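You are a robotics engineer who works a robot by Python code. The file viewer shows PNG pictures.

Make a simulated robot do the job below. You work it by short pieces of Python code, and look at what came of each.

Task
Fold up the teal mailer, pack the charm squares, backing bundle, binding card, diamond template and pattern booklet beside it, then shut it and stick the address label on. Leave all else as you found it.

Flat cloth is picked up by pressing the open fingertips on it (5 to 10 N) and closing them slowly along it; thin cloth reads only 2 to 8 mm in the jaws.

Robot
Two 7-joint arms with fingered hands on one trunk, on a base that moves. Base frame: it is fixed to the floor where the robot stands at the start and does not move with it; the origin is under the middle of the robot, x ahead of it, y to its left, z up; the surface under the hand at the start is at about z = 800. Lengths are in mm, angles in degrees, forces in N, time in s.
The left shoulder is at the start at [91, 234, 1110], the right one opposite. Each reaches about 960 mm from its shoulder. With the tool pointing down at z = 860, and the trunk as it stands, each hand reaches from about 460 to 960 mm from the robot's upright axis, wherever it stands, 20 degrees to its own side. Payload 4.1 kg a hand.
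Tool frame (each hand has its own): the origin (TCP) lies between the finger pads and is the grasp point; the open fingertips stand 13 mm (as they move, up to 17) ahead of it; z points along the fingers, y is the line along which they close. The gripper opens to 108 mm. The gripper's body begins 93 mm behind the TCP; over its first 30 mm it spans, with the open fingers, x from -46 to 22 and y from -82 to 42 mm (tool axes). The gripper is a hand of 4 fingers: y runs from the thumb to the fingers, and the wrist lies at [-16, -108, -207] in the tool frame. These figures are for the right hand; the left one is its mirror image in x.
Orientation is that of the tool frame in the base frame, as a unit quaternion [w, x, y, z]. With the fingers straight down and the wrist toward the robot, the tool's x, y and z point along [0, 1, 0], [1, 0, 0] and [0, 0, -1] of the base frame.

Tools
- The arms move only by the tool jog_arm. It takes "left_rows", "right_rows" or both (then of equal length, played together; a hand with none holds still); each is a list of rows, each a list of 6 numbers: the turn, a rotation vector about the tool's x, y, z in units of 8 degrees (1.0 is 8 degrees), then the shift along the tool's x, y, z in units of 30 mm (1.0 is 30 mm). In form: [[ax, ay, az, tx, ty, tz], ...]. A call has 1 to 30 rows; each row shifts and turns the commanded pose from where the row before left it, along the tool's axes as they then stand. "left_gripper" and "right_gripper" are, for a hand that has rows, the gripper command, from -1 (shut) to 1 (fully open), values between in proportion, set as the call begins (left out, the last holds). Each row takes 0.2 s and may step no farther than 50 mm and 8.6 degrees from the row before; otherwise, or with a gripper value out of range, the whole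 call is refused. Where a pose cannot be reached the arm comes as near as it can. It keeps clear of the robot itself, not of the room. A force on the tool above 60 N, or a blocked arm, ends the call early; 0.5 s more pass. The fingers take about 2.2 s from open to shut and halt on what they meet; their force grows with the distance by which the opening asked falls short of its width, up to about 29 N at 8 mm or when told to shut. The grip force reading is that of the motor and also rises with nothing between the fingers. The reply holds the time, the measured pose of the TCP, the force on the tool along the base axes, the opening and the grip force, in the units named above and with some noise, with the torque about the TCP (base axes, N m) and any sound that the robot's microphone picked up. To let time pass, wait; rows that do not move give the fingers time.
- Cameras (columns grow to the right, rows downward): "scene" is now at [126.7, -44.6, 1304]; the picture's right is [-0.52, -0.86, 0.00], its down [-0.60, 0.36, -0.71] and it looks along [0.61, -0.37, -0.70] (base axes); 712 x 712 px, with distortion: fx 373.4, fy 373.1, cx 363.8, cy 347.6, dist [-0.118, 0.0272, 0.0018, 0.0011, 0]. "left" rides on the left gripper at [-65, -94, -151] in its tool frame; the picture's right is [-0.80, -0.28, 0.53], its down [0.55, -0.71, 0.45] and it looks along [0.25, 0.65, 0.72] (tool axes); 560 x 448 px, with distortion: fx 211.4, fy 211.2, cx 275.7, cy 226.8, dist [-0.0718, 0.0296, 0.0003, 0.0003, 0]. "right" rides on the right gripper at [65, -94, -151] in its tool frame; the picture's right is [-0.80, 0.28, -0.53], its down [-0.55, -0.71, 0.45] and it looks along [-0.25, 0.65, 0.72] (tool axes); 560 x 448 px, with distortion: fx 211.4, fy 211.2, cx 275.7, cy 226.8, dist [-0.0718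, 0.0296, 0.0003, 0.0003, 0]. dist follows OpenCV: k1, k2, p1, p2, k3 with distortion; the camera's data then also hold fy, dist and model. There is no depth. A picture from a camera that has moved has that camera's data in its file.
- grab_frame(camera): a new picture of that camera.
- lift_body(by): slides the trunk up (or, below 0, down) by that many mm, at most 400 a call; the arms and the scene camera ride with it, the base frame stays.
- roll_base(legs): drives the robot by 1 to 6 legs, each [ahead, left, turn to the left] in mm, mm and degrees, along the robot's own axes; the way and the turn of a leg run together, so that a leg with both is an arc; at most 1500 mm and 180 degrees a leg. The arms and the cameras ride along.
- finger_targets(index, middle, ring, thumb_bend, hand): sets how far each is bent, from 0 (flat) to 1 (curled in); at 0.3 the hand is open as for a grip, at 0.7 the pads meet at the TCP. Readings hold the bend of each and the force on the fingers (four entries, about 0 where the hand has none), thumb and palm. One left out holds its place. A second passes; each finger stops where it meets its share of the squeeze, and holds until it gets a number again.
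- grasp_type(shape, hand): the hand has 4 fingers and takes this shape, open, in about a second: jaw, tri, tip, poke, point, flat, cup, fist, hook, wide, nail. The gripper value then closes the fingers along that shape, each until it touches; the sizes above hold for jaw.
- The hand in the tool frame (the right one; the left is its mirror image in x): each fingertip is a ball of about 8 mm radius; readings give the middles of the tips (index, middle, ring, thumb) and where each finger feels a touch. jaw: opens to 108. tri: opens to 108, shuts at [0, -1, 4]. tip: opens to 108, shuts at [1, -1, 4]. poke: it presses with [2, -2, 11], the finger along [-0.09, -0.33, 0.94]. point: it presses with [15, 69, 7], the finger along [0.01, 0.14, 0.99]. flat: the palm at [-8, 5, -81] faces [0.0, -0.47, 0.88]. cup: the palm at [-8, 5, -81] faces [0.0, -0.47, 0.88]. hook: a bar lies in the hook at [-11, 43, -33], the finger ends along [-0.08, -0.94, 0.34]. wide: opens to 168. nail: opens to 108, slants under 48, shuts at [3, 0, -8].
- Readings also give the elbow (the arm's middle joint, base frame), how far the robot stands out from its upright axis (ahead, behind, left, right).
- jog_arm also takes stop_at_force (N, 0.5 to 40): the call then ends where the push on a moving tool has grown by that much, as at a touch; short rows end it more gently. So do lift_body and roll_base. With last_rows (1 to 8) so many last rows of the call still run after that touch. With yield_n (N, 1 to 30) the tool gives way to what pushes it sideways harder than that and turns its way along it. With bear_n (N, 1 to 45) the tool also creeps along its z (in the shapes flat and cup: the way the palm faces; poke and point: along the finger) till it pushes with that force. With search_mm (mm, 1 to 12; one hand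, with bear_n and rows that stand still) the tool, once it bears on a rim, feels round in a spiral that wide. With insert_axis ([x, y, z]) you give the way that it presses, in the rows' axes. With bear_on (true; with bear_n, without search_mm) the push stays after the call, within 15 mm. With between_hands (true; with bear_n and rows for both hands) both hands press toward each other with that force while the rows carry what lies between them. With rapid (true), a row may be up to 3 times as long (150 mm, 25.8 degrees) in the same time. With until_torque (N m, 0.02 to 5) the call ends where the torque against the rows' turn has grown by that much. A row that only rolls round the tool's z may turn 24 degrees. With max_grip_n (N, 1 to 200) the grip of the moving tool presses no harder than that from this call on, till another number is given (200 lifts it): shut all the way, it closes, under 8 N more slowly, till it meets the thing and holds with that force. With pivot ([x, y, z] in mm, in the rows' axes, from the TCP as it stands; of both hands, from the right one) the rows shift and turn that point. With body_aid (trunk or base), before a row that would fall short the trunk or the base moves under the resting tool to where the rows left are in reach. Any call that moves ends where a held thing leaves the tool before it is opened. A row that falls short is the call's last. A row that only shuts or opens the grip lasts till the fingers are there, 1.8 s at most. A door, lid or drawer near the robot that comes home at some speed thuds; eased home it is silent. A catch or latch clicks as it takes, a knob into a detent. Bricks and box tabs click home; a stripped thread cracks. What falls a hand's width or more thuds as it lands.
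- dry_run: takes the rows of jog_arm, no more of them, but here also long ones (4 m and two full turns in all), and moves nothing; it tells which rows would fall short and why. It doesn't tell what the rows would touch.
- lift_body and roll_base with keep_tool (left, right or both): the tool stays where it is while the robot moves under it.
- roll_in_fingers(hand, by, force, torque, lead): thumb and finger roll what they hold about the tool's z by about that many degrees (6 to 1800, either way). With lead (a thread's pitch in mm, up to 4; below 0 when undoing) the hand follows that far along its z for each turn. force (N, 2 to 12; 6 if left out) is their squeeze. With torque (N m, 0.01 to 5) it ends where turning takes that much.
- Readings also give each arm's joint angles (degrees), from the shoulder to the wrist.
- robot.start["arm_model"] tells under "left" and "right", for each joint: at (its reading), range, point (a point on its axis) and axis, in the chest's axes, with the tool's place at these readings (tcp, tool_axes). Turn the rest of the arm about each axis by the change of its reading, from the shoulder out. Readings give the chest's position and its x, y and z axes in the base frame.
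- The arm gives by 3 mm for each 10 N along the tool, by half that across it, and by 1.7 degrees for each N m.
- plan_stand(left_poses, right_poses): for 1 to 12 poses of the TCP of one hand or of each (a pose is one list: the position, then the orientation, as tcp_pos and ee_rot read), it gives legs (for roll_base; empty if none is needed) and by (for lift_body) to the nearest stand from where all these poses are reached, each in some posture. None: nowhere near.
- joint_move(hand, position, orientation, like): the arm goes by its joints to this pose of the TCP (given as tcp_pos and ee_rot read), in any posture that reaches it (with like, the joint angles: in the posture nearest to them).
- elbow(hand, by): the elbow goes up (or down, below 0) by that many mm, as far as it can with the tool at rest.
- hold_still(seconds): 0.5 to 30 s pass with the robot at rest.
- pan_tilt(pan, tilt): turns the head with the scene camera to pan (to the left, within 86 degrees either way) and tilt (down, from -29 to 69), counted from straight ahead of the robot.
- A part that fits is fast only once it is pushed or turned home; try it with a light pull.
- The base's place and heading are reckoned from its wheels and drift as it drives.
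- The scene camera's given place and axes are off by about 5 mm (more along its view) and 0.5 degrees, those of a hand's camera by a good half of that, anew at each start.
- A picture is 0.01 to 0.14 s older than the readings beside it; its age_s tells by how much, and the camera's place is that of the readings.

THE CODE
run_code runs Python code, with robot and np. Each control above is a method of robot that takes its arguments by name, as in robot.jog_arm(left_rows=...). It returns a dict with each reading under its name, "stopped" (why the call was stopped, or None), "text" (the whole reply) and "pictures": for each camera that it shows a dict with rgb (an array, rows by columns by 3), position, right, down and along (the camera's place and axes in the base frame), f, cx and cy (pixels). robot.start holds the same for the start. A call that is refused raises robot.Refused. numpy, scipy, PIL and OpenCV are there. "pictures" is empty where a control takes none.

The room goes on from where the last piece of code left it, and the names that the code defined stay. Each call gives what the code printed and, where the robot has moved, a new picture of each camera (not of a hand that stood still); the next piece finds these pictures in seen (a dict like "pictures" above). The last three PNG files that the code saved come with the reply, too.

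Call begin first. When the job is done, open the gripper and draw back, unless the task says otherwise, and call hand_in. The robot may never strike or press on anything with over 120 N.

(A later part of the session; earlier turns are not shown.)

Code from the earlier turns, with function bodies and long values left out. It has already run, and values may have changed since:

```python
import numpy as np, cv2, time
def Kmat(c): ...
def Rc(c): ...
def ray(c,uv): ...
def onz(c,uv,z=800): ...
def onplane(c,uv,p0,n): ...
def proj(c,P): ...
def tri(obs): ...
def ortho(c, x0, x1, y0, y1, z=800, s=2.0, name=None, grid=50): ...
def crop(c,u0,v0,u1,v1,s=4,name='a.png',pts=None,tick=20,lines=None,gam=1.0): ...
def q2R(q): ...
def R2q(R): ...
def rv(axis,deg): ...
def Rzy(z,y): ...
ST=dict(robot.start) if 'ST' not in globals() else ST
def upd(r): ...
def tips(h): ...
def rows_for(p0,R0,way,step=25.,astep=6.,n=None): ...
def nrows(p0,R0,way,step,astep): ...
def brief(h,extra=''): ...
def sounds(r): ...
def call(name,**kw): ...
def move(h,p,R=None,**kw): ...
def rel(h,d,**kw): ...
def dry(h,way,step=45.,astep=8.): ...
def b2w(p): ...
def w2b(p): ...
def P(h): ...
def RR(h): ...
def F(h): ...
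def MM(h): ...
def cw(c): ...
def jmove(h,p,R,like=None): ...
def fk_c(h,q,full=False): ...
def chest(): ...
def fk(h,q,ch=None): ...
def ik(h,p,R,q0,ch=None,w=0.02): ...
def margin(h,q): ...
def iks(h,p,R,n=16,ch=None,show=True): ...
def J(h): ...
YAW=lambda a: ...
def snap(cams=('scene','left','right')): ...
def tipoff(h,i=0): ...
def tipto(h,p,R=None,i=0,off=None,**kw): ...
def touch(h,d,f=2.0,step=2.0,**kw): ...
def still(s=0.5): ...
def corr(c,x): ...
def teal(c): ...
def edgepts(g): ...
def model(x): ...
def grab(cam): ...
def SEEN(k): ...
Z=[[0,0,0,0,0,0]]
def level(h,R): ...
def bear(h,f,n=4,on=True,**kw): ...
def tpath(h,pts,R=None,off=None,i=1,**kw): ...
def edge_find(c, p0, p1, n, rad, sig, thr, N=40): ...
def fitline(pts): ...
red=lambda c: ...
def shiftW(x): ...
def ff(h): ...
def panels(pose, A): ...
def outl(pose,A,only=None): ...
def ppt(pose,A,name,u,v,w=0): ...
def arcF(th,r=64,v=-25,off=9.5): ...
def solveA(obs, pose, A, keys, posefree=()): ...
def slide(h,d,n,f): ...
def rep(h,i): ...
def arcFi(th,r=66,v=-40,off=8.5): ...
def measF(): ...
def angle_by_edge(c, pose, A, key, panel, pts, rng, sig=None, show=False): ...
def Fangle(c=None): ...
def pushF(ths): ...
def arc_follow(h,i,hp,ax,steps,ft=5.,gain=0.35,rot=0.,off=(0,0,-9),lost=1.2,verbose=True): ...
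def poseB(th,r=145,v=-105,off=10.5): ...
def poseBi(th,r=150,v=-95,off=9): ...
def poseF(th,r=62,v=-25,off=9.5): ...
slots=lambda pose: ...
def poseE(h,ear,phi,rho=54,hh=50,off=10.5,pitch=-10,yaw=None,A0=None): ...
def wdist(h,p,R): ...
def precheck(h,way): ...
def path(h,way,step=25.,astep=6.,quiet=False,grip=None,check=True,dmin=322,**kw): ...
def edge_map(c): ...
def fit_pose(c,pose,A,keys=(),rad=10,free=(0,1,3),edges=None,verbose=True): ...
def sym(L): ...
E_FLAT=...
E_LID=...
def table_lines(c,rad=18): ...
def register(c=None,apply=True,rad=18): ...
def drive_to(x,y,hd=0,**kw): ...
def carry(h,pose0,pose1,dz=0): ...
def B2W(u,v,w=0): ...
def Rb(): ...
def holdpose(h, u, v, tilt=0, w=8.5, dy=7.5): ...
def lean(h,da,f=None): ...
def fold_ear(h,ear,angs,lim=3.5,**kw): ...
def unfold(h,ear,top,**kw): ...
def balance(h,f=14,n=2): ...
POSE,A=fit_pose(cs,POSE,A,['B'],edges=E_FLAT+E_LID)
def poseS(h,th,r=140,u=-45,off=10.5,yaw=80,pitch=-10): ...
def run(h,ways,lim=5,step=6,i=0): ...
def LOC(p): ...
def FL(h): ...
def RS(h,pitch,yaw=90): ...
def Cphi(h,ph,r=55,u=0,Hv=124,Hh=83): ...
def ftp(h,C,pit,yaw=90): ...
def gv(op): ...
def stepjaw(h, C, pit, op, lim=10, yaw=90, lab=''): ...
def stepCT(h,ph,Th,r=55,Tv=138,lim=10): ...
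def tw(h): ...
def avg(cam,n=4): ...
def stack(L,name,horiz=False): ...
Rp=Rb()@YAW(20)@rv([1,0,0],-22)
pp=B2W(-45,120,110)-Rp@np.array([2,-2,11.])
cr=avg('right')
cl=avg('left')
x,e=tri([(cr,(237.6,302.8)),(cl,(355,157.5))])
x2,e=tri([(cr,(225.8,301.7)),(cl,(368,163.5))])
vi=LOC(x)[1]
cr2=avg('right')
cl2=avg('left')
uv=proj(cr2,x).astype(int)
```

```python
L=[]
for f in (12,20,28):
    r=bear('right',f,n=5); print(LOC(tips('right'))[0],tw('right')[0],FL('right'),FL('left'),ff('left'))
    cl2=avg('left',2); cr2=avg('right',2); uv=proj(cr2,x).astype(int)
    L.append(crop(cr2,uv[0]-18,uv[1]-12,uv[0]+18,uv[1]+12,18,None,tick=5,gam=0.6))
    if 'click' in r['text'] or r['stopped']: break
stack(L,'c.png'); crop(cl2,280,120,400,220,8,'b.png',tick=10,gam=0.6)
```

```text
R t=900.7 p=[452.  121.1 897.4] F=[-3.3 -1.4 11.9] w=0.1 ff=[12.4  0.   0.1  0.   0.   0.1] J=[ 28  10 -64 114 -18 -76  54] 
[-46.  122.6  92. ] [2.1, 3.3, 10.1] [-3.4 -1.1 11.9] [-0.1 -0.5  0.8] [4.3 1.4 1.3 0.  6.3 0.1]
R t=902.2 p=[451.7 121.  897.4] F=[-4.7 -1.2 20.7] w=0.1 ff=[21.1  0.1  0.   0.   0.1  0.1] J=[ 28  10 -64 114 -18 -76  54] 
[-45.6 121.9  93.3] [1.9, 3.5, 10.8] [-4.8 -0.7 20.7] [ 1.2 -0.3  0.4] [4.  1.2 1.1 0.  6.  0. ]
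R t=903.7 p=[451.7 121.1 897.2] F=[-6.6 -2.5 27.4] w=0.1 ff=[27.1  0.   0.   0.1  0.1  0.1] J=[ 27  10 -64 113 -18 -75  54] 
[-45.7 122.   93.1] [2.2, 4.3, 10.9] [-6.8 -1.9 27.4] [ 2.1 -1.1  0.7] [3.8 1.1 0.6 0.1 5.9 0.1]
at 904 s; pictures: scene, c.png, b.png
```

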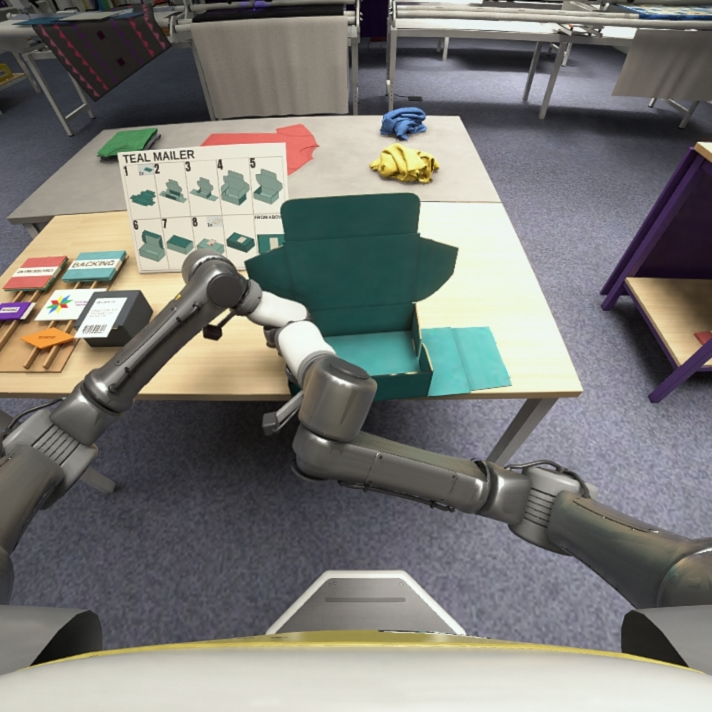

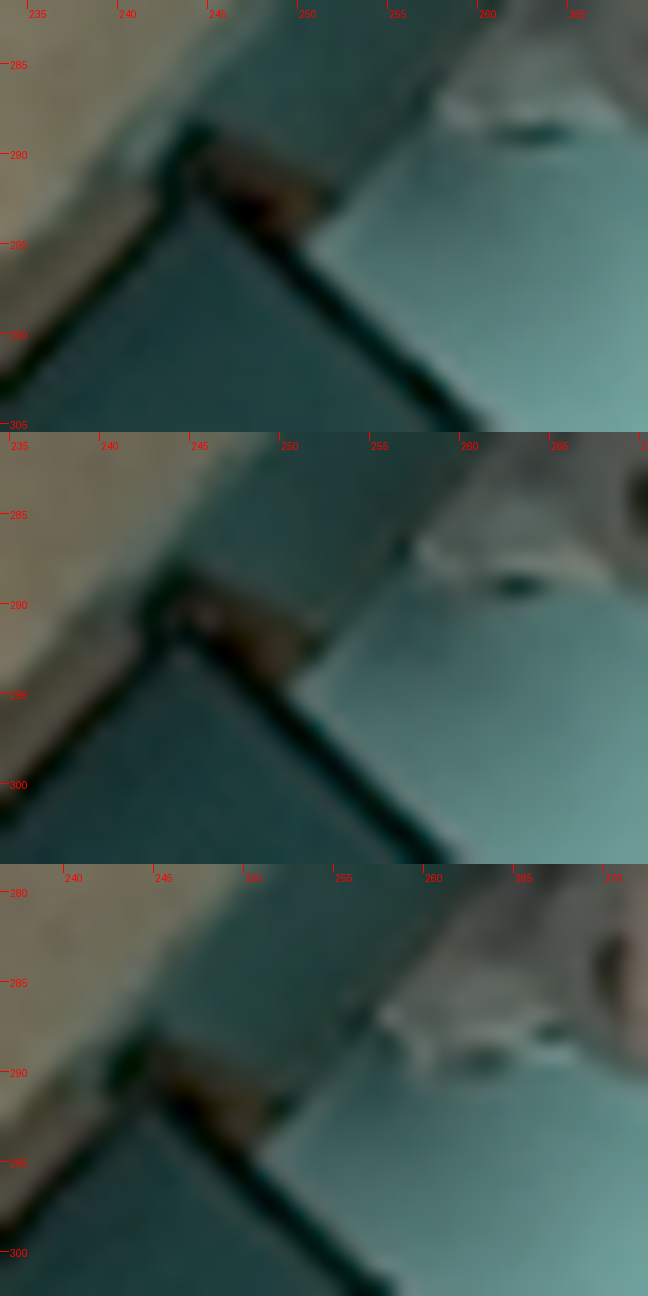

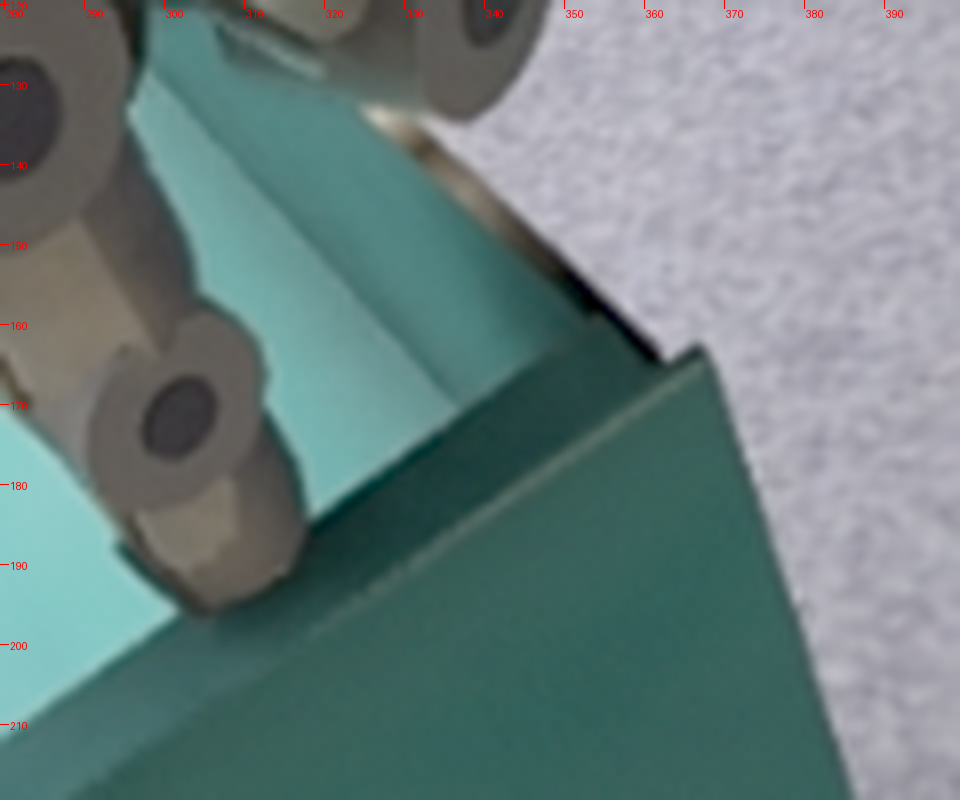

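```python
def unload(h,lim=1.5,d=2.):
    for k in range(10):
        if F(h)[2]<lim: break
        call('jog_arm',**{h+'_rows':[[0,0,0]+list(RR(h).T@[0,0,d]/30)]*(2 if F(h)[2]>12 else 1)+Z})
    brief(h)
unload('right')
call('jog_arm',left_rows=[[0,0,0,0,2.5/30,0]]+Z*5,left_gripper=gv(16)); brief('left'); print(tw('left'))
r=bear('right',24,n=8); print(LOC(tips('right'))[0],tw('right')[0])
cr2=avg('right',2); uv=proj(cr2,x).astype(int); L=[crop(cr2,uv[0]-18,uv[1]-12,uv[0]+18,uv[1]+12,18,None,tick=5,gam=0.6)]
r=call('jog_arm',left_rows=[[0,0,0,0,-0.5/30,0]]*5+Z*5,left_gripper=-1,max_grip_n=14); brief('left'); brief('right'); print(tw('left'),LOC(tips('right'))[0])
cr2=avg('right',2); uv=proj(cr2,x).astype(int); L+=[crop(cr2,uv[0]-18,uv[1]-12,uv[0]+18,uv[1]+12,18,None,tick=5,gam=0.6)]
stack(L,'c.png')
```

```text
R t=909.5 p=[453.5 121.  897.3] F=[ 0.4  0.3 -0.7] w=0.1 ff=[0.  0.1 0.  0.1 0.  0. ] J=[ 28   9 -64 114 -17 -76  53] 
L t=911.3 p=[513.6 132.  837.2] F=[ 0.3 -0.9  0.4] w=13.9 ff=[0.5 0.3 0.1 0.  0.2 0. ] J=[ 32  35 -32 106  71 -78 -36] 
[[-8.7, 6.8, 4.0], None, None, None]
R t=913.1 p=[453.3 119.6 896.5] F=[-3.9 -0.  24.5] w=0.1 ff=[24.  0.  0.  0.  0.  0.] J=[ 27  10 -64 113 -18 -74  53] 
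[-44.2 120.7  91.7] [1.5, 3.7, 10.6]
L t=915.6 p=[512.5 130.6 840. ] F=[ 1.7 -5.1 -0.2] w=5.1 ff=[11.7  4.   2.1  0.  12.5  0. ] J=[ 32  35 -32 105  72 -78 -36] 
R t=915.6 p=[453.5 119.7 896.9] F=[-2.8  2.4 23.1] w=0.1 ff=[24.3  0.1  0.   0.   0.1  0. ] J=[ 27  10 -64 113 -18 -74  53] 
[[-10.3, 5.5, 4.8], [9.8, 5.5, 5.3], [26.9, 5.4, 0.6], [0.3, -7.8, 2.6]] [-43.5 121.8  93.2]
at 916 s; pictures: scene, left, c.png
```

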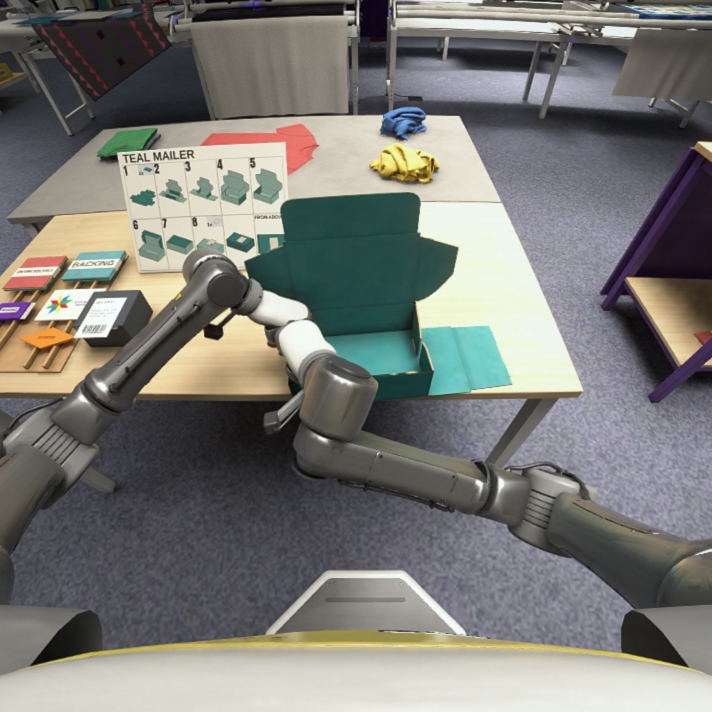

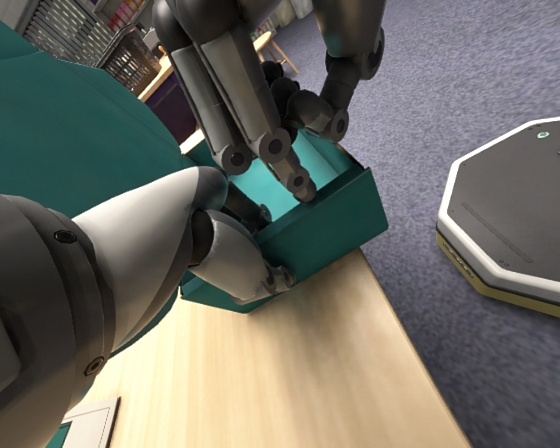

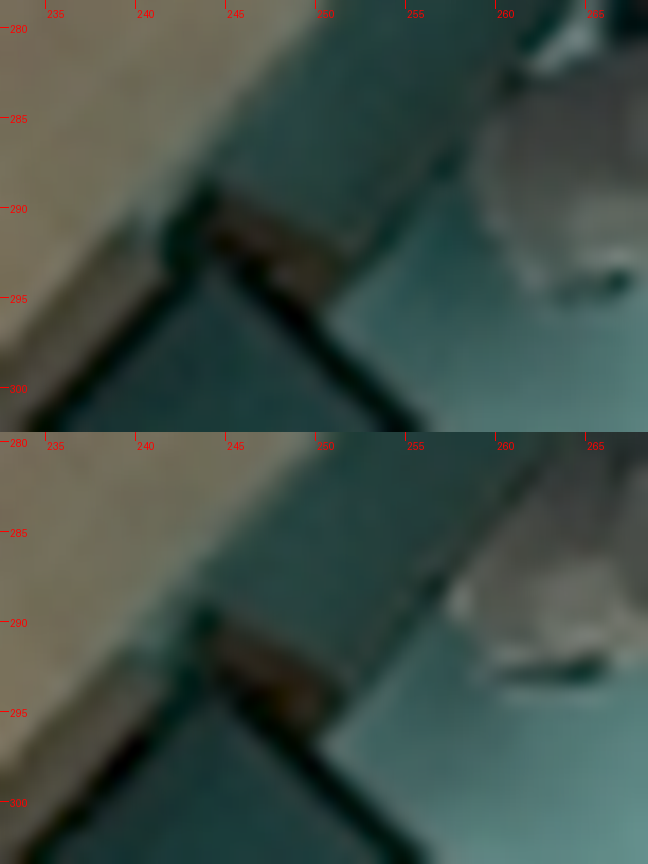

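```python
for g in (20,30):
    r=call('jog_arm',left_rows=[[0,0,0,0,-0.5/30,0]]*2+Z*5,left_gripper=-1,max_grip_n=g); brief('left'); brief('right'); print(tw('left'),ST['left_fingertips'],LOC(tips('right'))[0])
    cr2=avg('right',2); uv=proj(cr2,x).astype(int); L+=[crop(cr2,uv[0]-18,uv[1]-12,uv[0]+18,uv[1]+12,18,None,tick=5,gam=0.6)]
    if 'click' in r['text']: break
stack(L[1:],'c.png')
```

```text
>> heard: click, click
L t=917.5 p=[511.7 132.4 838.4] F=[ 1.  -1.2  0.4] w=4.3 ff=[12.1  4.4  2.6  0.  16.8  0. ] J=[ 32  35 -32 105  72 -78 -36] 
R t=917.5 p=[452.5 120.8 895.9] F=[-2.4  0.4 23.8] w=0.1 ff=[24.2  0.   0.   0.1  0.1  0.1] J=[ 27  10 -64 113 -18 -74  53] 
[[-9.1, 4.1, 5.5], [9.7, 4.3, 3.8], [27.8, 4.0, 0.3], [-0.4, -4.9, 2.8]] [[-9.1, 9.0, 4.9], [9.5, 8.9, 4.0], [27.8, 9.1, -0.2], [-0.9, -11.2, 3.3]] [-46.  121.5  90.7]
at 918 s; pictures: scene, c.png
```

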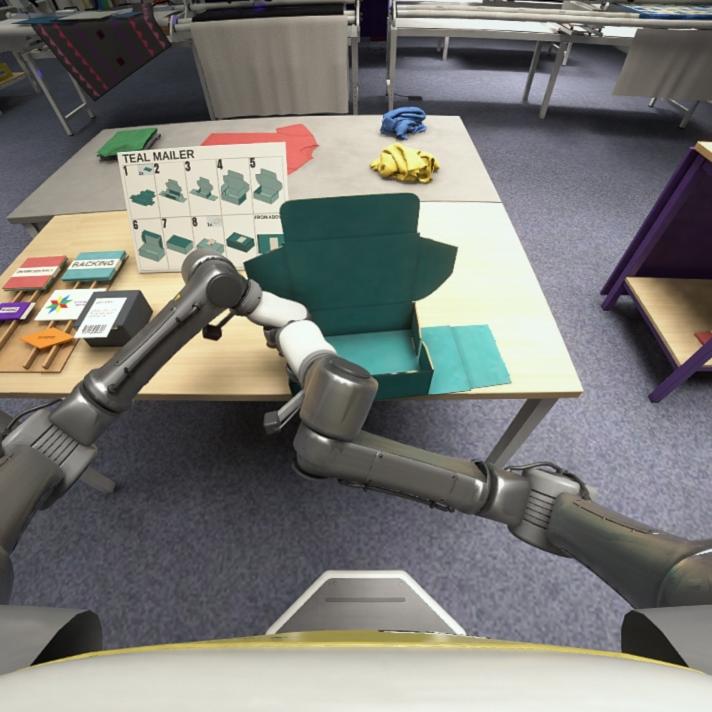

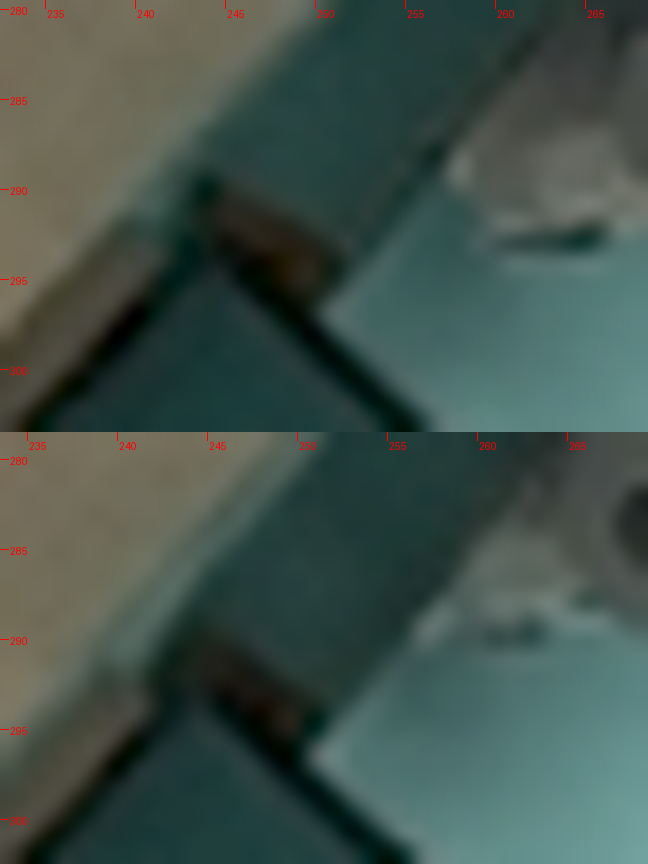

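```python
unload('right'); rel('right',[0,0,25],step=8)
path('right',[(P('right')+[-20,-170,30],Rb()@YAW(45)@rv([1,0,0],-15))],step=20)
call('jog_arm',left_rows=[[0,0,0,0,1/30,0]]+Z*6,left_gripper=gv(30)); brief('left'); print(tw('left'))
cr=avg('right'); crop(cr,160,100,400,300,4.5,'c.png',gam=0.7)
import glob
print(sorted(glob.glob('/workdir/runs/start0/*'))[-8:])
```

```text
R t=922.4 p=[455.3 119.1 896.4] F=[-0.2 -0.3  0.9] w=0.1 ff=[0.  0.1 0.  0.  0.1 0.1] J=[ 27   9 -63 114 -17 -76  52] 
R t=923.7 p=[455.8 120.4 921.7] F=[-0.1 -0.9 -0.6] w=0.1 ff=[0. 0. 0. 0. 0. 0.] J=[ 30   9 -64 116 -15 -80  53] err=[0.5 1.3 0.3] 0.0deg
R t=926.8 p=[435.7 -50.9 952.4] F=[-0.8 -0.3  0.3] w=0.1 ff=[0.  0.  0.  0.1 0.  0. ] J=[ 31  44 -50 138  30 -64  32] err=[-0.1 -1.3  0.7] 0.2deg
L t=928.3 p=[513.5 132.3 837.9] F=[-0.4 -0.8 -0.2] w=31.4 ff=[0.  0.  0.  0.  0.1 0.1] J=[ 32  36 -32 106  71 -78 -36] 
[[-9.8, 1.9, 4.4], [8.8, 1.9, 3.1], [27.6, 2.0, -1.3], [-0.3, -6.6, 2.3]]
['/workdir/runs/start0/a.png', '/workdir/runs/start0/b.png', '/workdir/runs/start0/c.png', '/workdir/runs/start0/now.json', '/workdir/runs/start0/pics', '/workdir/runs/start0/printed.txt']
at 928 s; pictures: scene, right, left, c.png
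```

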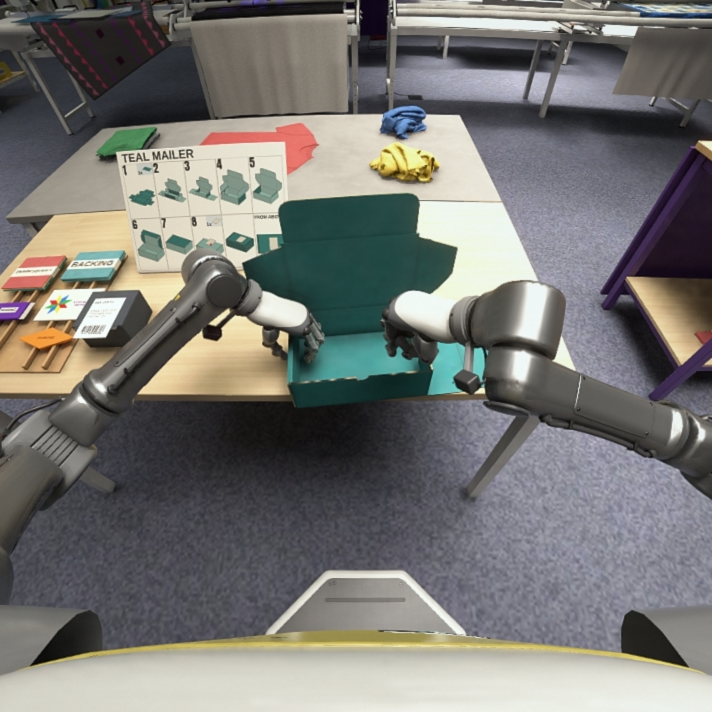

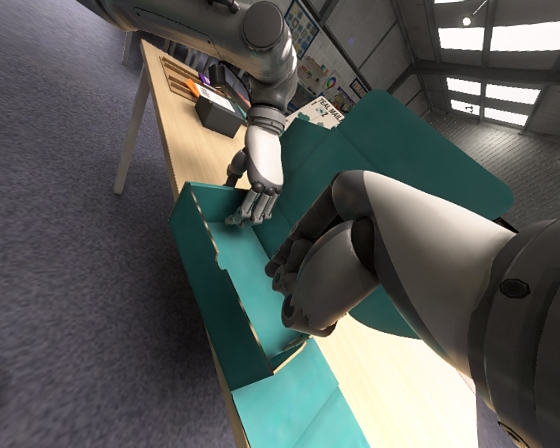

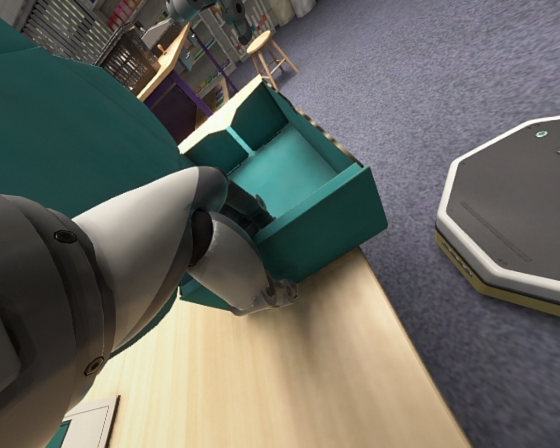

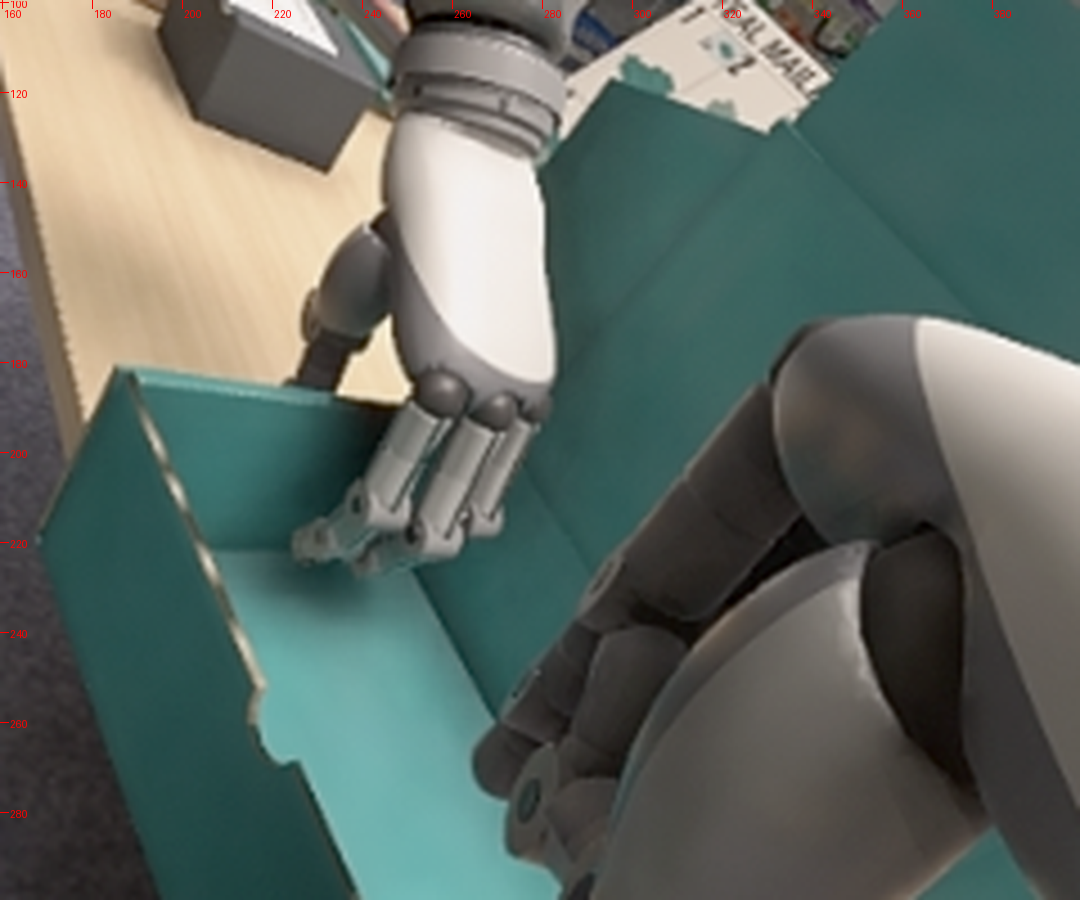

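```python
call('jog_arm',left_rows=Z*5,left_gripper=-1,max_grip_n=25); still(0.6); brief('left')
POSE=[510.3,6.3,802,5.9]
T1=[510,5,802,-7.5]
p,R=carry('left',POSE,T1)
path('left',[(p,R)],step=3,astep=1.2,stop_at_force=10); still(0.5)
move('right',[400,-330,990],YAW(50)@rv([1,0,0],-10),step=25)
cs=grab('scene')
E_R=[e for e in E_FLAT if e[0]=='iR']
POSE,A=fit_pose(cs,T1,A,keys=('lid',),edges=E_R+E_LID,rad=14); POSE=list(POSE)
crop(cs,220,170,560,440,3,'a.png',lines=outl(POSE,A))
```

```text
L t=931.4 p=[513.5 132.4 837.7] F=[ 0.6 -0.6  0. ] w=3.0 ff=[18.7  7.   1.5  0.  23.2  0. ] J=[ 32  36 -32 106  71 -78 -36] 
L t=934.3 p=[540.3 127.4 837.9] F=[-0.5  1.  -0.6] w=1.7 ff=[13.8  6.4  2.8  0.1 23.   0. ] J=[ 39  33 -34  94  80 -83 -52] err=[-2.   0.5  0.2] 0.3deg
R t=937.7 p=[ 401.9 -329.7  991.1] F=[-0.8  0.5  0.1] w=0.1 ff=[0.  0.  0.  0.  0.  0.1] J=[ 14 102 -33 139  86 -21  -3] err=[1.9 0.3 1.1] 0.4deg
fit [518.    3.4 802.   -5.2] {'lid': -0.1} 67 / 99 med 0.17
at 938 s; pictures: scene, right, left, a.png
```

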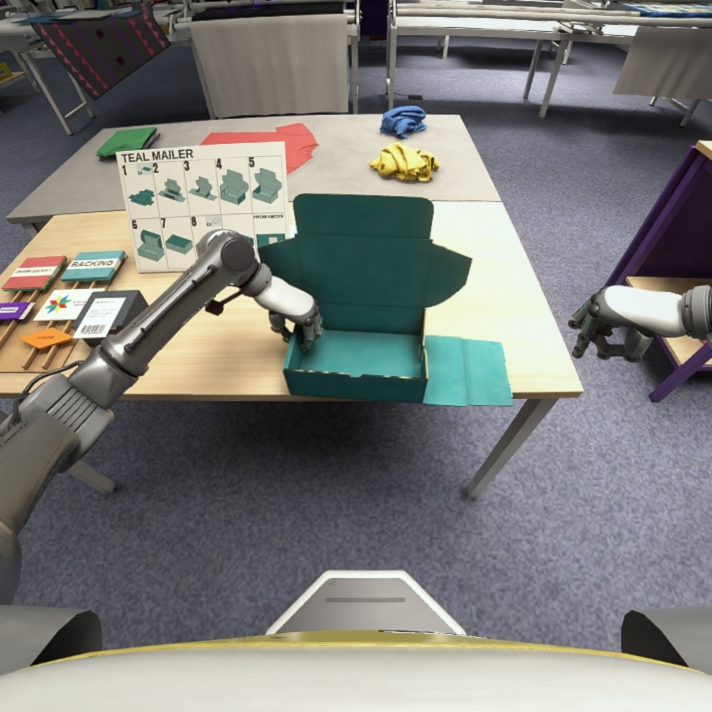

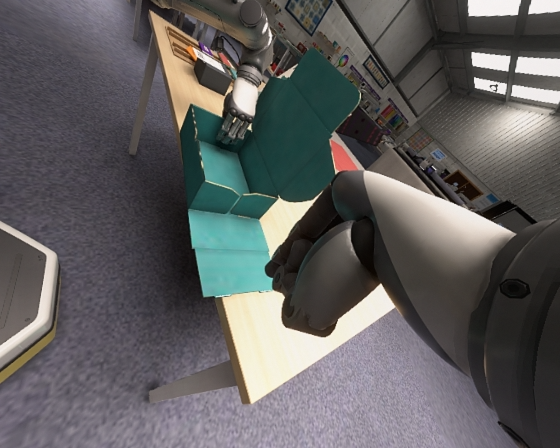

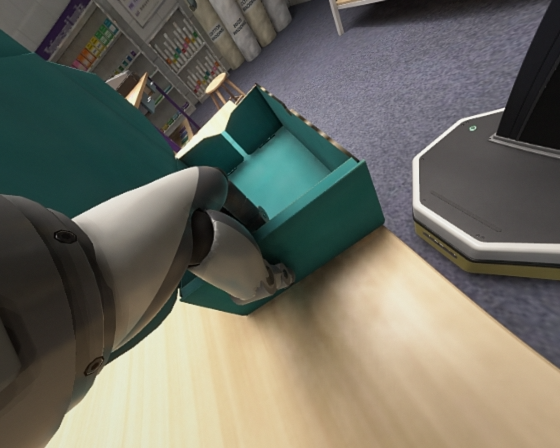

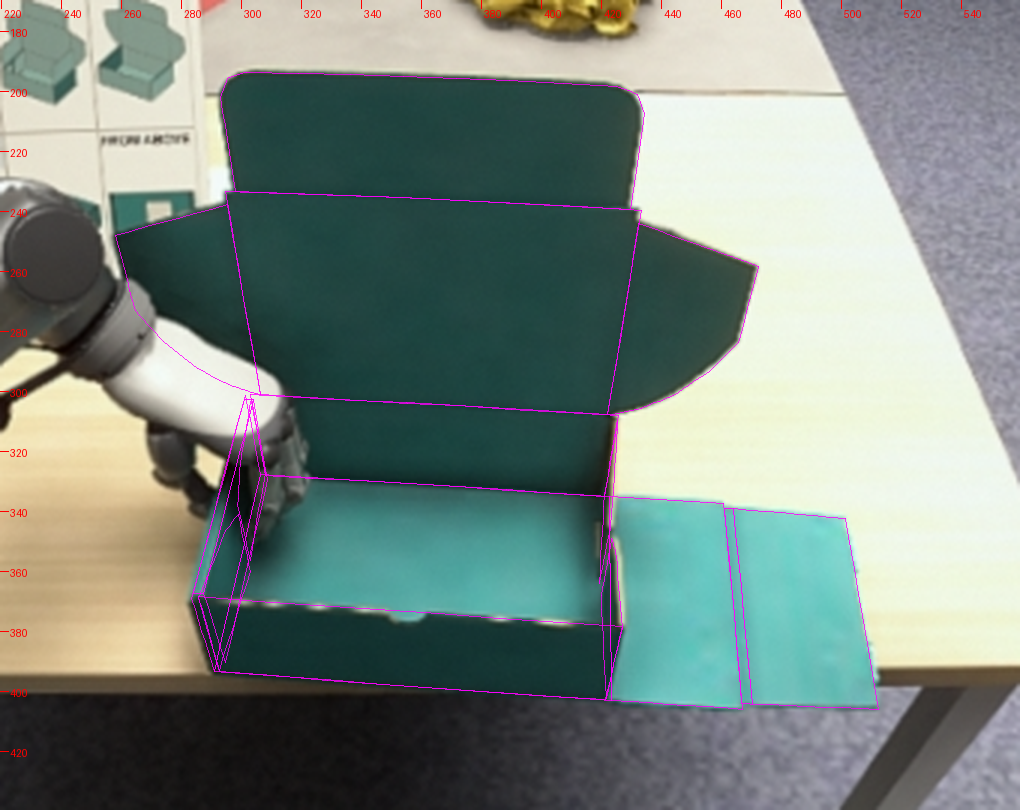

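```python
rel('left',[-12,0,0],step=2,stop_at_force=10); still(0.5)
call('jog_arm',left_rows=Z*5,left_gripper=gv(40)); brief('left')
rel('left',[0,0,85],step=15,stop_at_force=5)
cs=grab('scene'); POSE,A=fit_pose(cs,[POSE[0]-12,POSE[1],802,POSE[3]],A,keys=('lid',),edges=E_R+E_LID,rad=10); POSE=list(POSE)
call('jog_arm',left_rows=Z*5,left_gripper=gv(62)); still(0.6)
p,R=holdpose('left',0,42,dy=10); print(p,LOC(p))
path('left',[(p+[0,0,105],R),(p+[0,0,8],R)],step=15,stop_at_force=5)
touch('left',[0,0,-14],f=3,step=1.5); bear('left',14,n=5); balance('left',14)
print(LOC(tips('left')))
```

```text
L t=940.2 p=[529.5 126.6 838.2] F=[-0.   0.4  0.1] w=2.5 ff=[11.8  7.3  4.1  0.  23.   0. ] J=[ 38  34 -34  97  80 -83 -51] err=[0.6 0.5 0.7] 0.0deg
L t=943.0 p=[529.5 126.6 838.3] F=[-0.1  0.4  0.4] w=38.4 ff=[0. 0. 0. 0. 0. 0.] J=[ 38  34 -34  97  80 -83 -51] 
L t=946.8 p=[528.1 126.4 922.8] F=[-0.1 -0.5  0.2] w=38.4 ff=[0.1 0.  0.  0.  0.  0. ] J=[ 43  37 -30 103  85 -88 -43] err=[-1.4 -0.2 -0.5] 0.0deg
fit [502.4   4.8 802.   -6.1] {'lid': -0.3} 58 / 99 med 0.30
[509.2  46.2 814.5] [ 2.3 41.9 12.5]
L t=956.8 p=[509.4  48.3 822.8] F=[ 0.1 -0.7  0.4] w=61.5 ff=[0.1 0.1 0.1 0.  0.  0. ] J=[ 35  28 -39 103  66 -75 -32] err=[0.2 2.1 0.3] 0.3deg
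   STOP: stopped in row 8 (left hand): the force on the tool changed by as much as was asked; the commanded pose now lies on the row's line, as far along as the tool got
L t=958.9 p=[511.4  47.7 815.4] F=[-0.4  0.1  0.5] w=61.6 ff=[0.  0.  0.  0.  0.2 0. ] J=[ 35  28 -39 102  66 -74 -33] err=[ 1.9 -0.7  6.6] 0.0deg
L t=960.4 p=[509.9  47.6 815.3] F=[-2.8 -0.3 13.9] w=62.9 ff=[ 0.7  0.5  0.   0.1 13.3  0.1] J=[ 35  28 -40 102  65 -74 -32] 
L t=961.6 p=[511.3  46.5 815.2] F=[ 0.3 -0.9 14.4] w=57.2 ff=[6.2 0.7 0.  0.1 7.3 0. ] J=[ 35  28 -40 102  65 -74 -32] 
[[ 3.2  4.1  9.1]
 [21.4  7.7  9.5]
 [38.4  8.8 13.9]
 [ 1.7 76.8 10.7]]
at 962 s; pictures: scene, left
```

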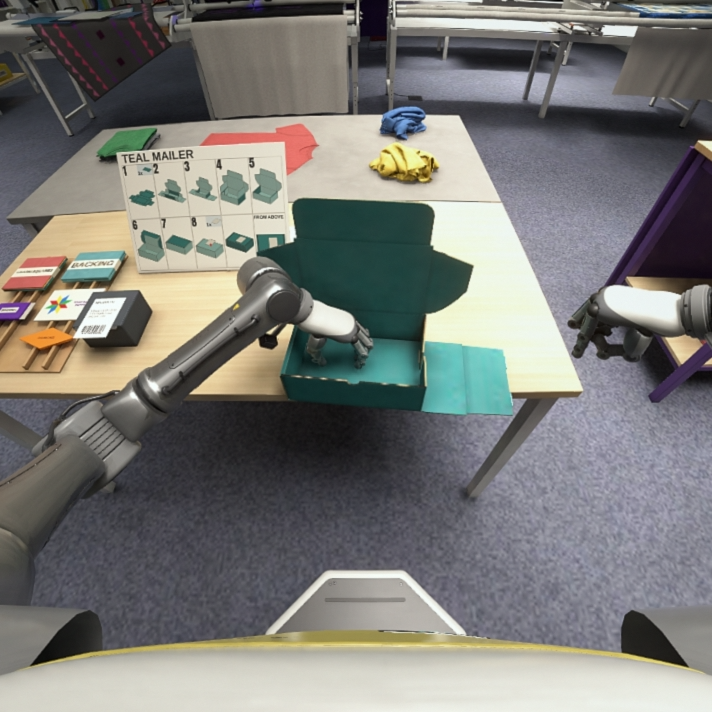

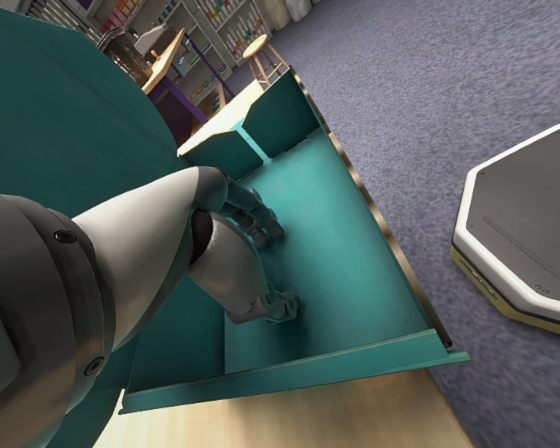

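```python
h='right'
call('grasp_type',shape='flat',hand=h); call('finger_targets',hand=h,middle=0.9,ring=0.9); still(2.0); print(ST['right_fingertips'])
cs=grab('scene'); POSE,A=fit_pose(cs,POSE,A,keys=('lid',),edges=E_R+E_LID,rad=6); POSE=list(POSE)
p0,R0=poseS(h,-7,r=148,u=-60,yaw=52,pitch=-28)
back=R0@np.array([0,0.88,0.47]); print(p0,back)
way=[(p0-back*70+[0,0,110],R0),(p0-back*70,R0),(p0-back*30,R0)]
for w in way+[(p0,R0)]:
    q,e=ik(h,w[0],w[1],J(h)); print(np.round(q),round(e,1),round(margin(h,q)),round(wdist(h,*w)))
path(h,way,step=22,astep=5)
print(LOC(tips(h)))
```

```text
[[11.6, 103.1, -24.1], [-10.3, -14.7, -42.3], [-26.4, -18.7, -47.1], [14.1, 53.2, -29.9]]
fit [503.4   4.9 802.   -6.3] {'lid': -0.0} 65 / 99 med 0.16
[ 366.5 -325.2  703.9] [ 0.7  0.7 -0. ]
[ -6.  91. -55. 123.  59.  23.  -9.] 0.0 21 452
[  2.  77. -68. 106.  51.  28.  -7.] 0.0 38 533
[  4.  74. -66. 107.  55.  22. -11.] 0.0 37 528
[  6.  71. -64. 108.  59.  17. -14.] 0.0 36 526
R t=970.5 p=[ 344.8 -345.2  704.1] F=[ 0.3  1.1 -0.6] w=34.4 ff=[0.1 0.  0.  0.1 0.  0. ] J=[ -3  71 -57 106  43  19  -1] err=[-0.8  1.3  0.2] 0.5deg
[[ -79.3 -296.3  -28. ]
 [-131.1 -397.6  -67.3]
 [-122.  -412.1  -65. ]
 [-109.8 -330.7  -46.6]]
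at 970 s; pictures: scene, right
```

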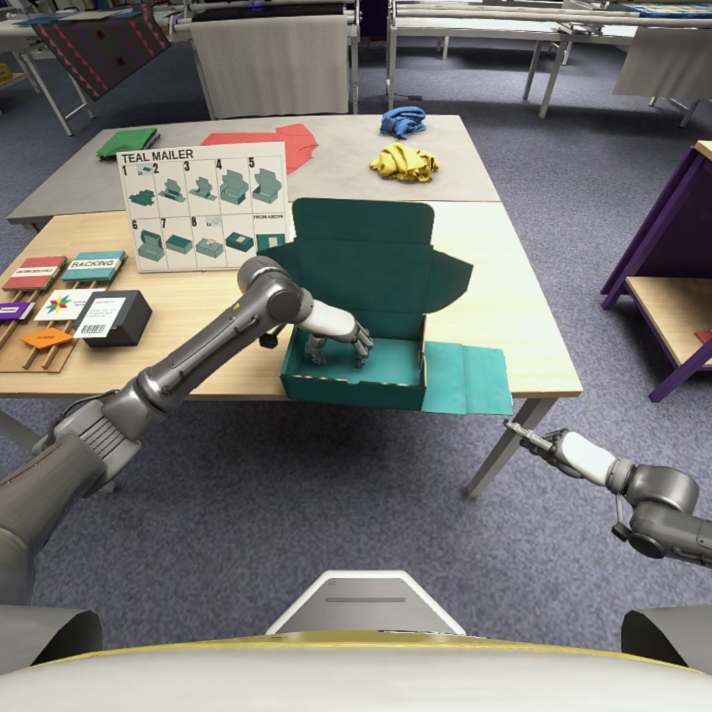

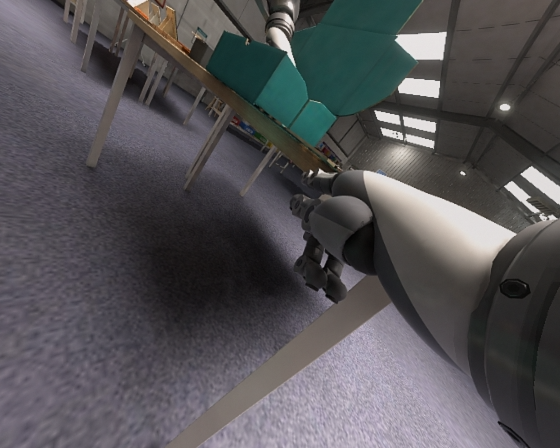

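```python
ways=[('in',poseS(h,-7,148,-58,yaw=52,pitch=-28))]+[(th,poseS(h,th,r,u,yaw=yw,pitch=pt)) for th,r,u,yw,pt in [(2,146,-58,52,-28),(10,145,-56,52,-27),(20,145,-54,54,-25),(30,145,-52,57,-23),(40,145,-48,62,-22)]]
ok=run(h,ways,lim=5); brief(h)
```

```text
in [ 414.1 -259.1  773. ] [-0.5 -0.8  0.2] [0.  0.1 0.  0.  0.1 0. ] [ 3.8  0.3  0.1  0.1 10.6  0. ]
2 [ 416.5 -263.1  798.4] [ 0.2 -0.6 -0.2] [0.2 0.1 0.  0.  0.  0.1] [ 3.8  0.1  0.1  0.  10.8  0. ]
10 [ 418.  -257.7  815. ] [-0.4 -0.7 -0.7] [0.5 0.  0.  0.1 0.  0. ] [ 3.8  0.2  0.1  0.  10.5  0. ]
20 [ 420.9 -255.1  840.5] [-0.2  0.9 -1.2] [1. 0. 0. 0. 0. 0.] [ 4.1  0.2  0.   0.1 10.2  0. ]
30 [ 424.8 -245.5  863. ] [ 0.5 -0.4 -1.4] [1.1 0.  0.  0.  0.  0. ] [ 3.7  0.3  0.   0.  10.8  0. ]
40 [ 427.8 -233.9  885. ] [ 0.7 -1.1 -0.8] [1.2 0.1 0.  0.  0.  0.1] [ 3.9  0.2  0.1  0.1 10.6  0. ]
R t=980.3 p=[ 388.  -310.6  825.5] F=[ 0.7 -1.1 -0.8] w=33.4 ff=[1.2 0.1 0.  0.  0.  0.1] J=[ 21  86 -71 122  43   9  10]
at 980 s; pictures: scene, right
```

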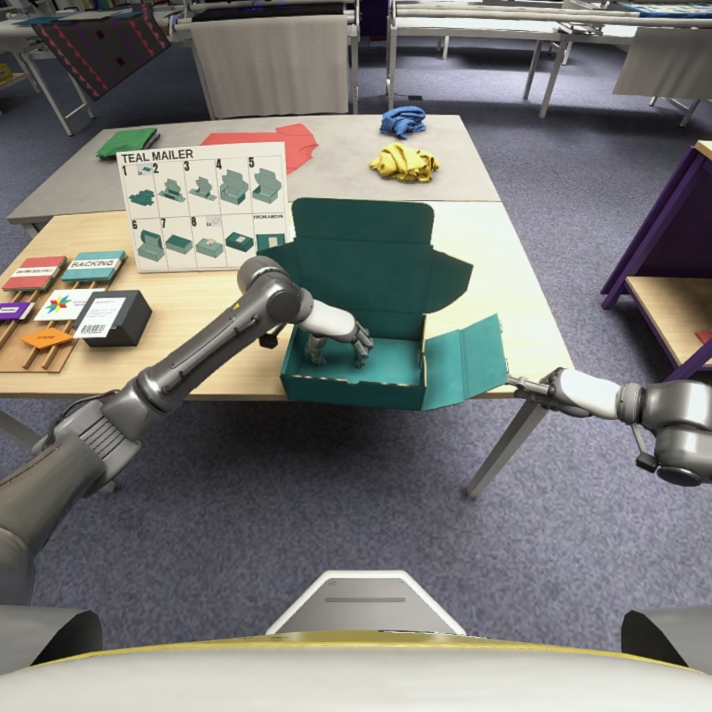

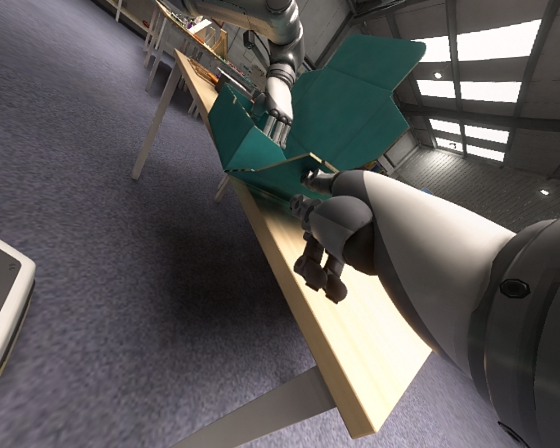

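```python
ways=[(th,poseS(h,th,r,u,yaw=yw,pitch=pt)) for th,r,u,yw,pt in [(50,145,-42,68,-22),(60,145,-35,75,-24),(70,146,-28,82,-26),(78,147,-23,86,-28),(85,148,-22,87,-28)]]
ok=run(h,ways,lim=5); brief(h); print(LOC(tips(h)))
cl=avg('left',2); crop(cl,160,40,360,220,5,'b.png',gam=0.7)
```

```text
50 [ 436.4 -218.6  907.8] [-0.2 -0.2  0. ] [0.9 0.  0.  0.1 0.  0. ] [ 3.7  0.3  0.   0.1 10.3  0. ]
60 [ 442.7 -198.3  925. ] [-0.6 -1.1 -0.1] [0.9 0.1 0.  0.  0.1 0. ] [ 3.8  0.4  0.   0.  10.8  0.1]
70 [ 454.2 -177.2  937.2] [-0.2 -0.7 -0.7] [0.8 0.  0.1 0.  0.1 0. ] [ 4.1  0.4  0.1  0.  10.3  0. ]
78 [ 461.8 -161.   945.8] [ 0.3 -1.7 -0.8] [0.9 0.  0.  0.1 0.  0.1] [ 4.   0.4  0.1  0.  10.4  0. ]
85 [ 464.3 -143.2  949.6] [ 0.  -0.1  0.2] [0.7 0.1 0.1 0.1 0.  0. ] [ 3.9  0.4  0.   0.  10.5  0.1]
R t=987.9 p=[ 462.3 -222.4  879.3] F=[ 0.  -0.1  0.2] w=34.1 ff=[0.7 0.1 0.1 0.1 0.  0. ] J=[  63   74 -109  103   18   34   38] 
[[ -22.6 -151.5  147.6]
 [  -7.5 -264.   107.6]
 [   8.2 -270.8  109.8]
 [ -27.6 -196.9  128.9]]
at 988 s; pictures: scene, right, b.png
```

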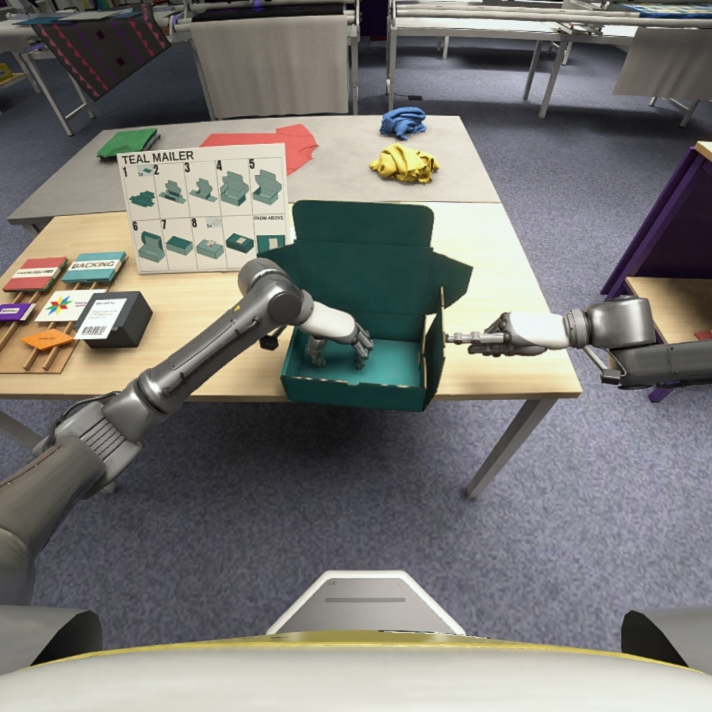

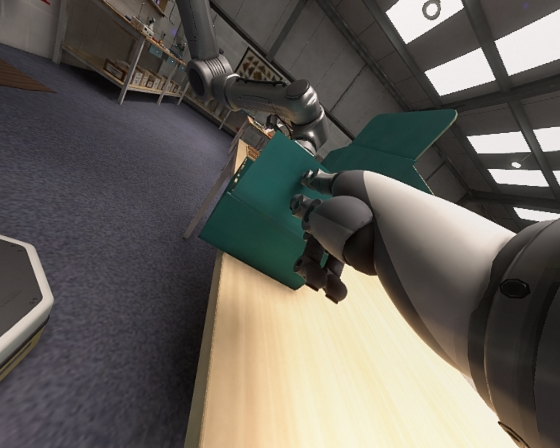

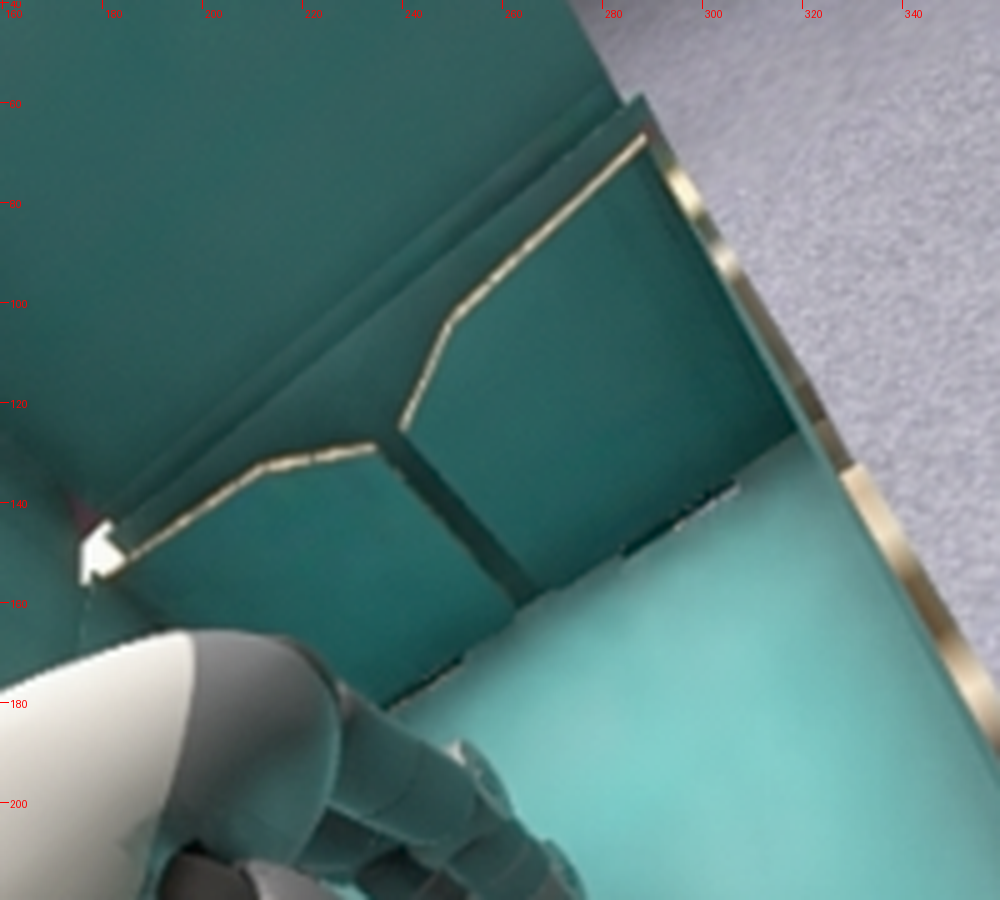

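```python
print('elbow',b2w(ST['right_elbow']))
W_=[]
for ph,pit,op in [(0,-28,108),(45,-28,108),(90,-22,60),(135,-5,45),(180,0,10)]:
    R=RS(h,pit); W_.append((Cphi(h,ph)-R@np.array([-10,op/2+7.5,4]),R))
r=dry(h,W_)
q=J(h)
for p,R in W_:
    q,e=ik(h,p,R,q); print(np.round(q),round(e,1),round(margin(h,q)),fk(h,q)[2][3])
```

```text
elbow [ 225.4 -561.3 1230.6]
every row is in reach
right fingertips at the last pose, as now bent (base frame): [[183.0, -588.0, 858.0], [152.0, -704.0, 876.0], [165.0, -713.0, 881.0], [160.0, -631.0, 864.0]]
[  70.   71. -110.  104.   16.   34.   44.] 0.0 37 [ 250.7 -545.9 1245.6]
[  69.   67. -108.  105.   17.   28.   43.] 0.0 39 [ 270.  -529.9 1228.6]
[  72.   61. -110.  105.   17.   19.   46.] 0.0 37 [ 303.3 -497.9 1225.8]
[  87.   53. -127.  106.   18.    9.   54.] 0.0 20 [ 348.7 -438.6 1281.6]
[  89.   50. -132.  105.   18.    8.   55.] 0.0 15 [ 356.3 -424.9 1287.7]
at 988 s; pictures: scene
```

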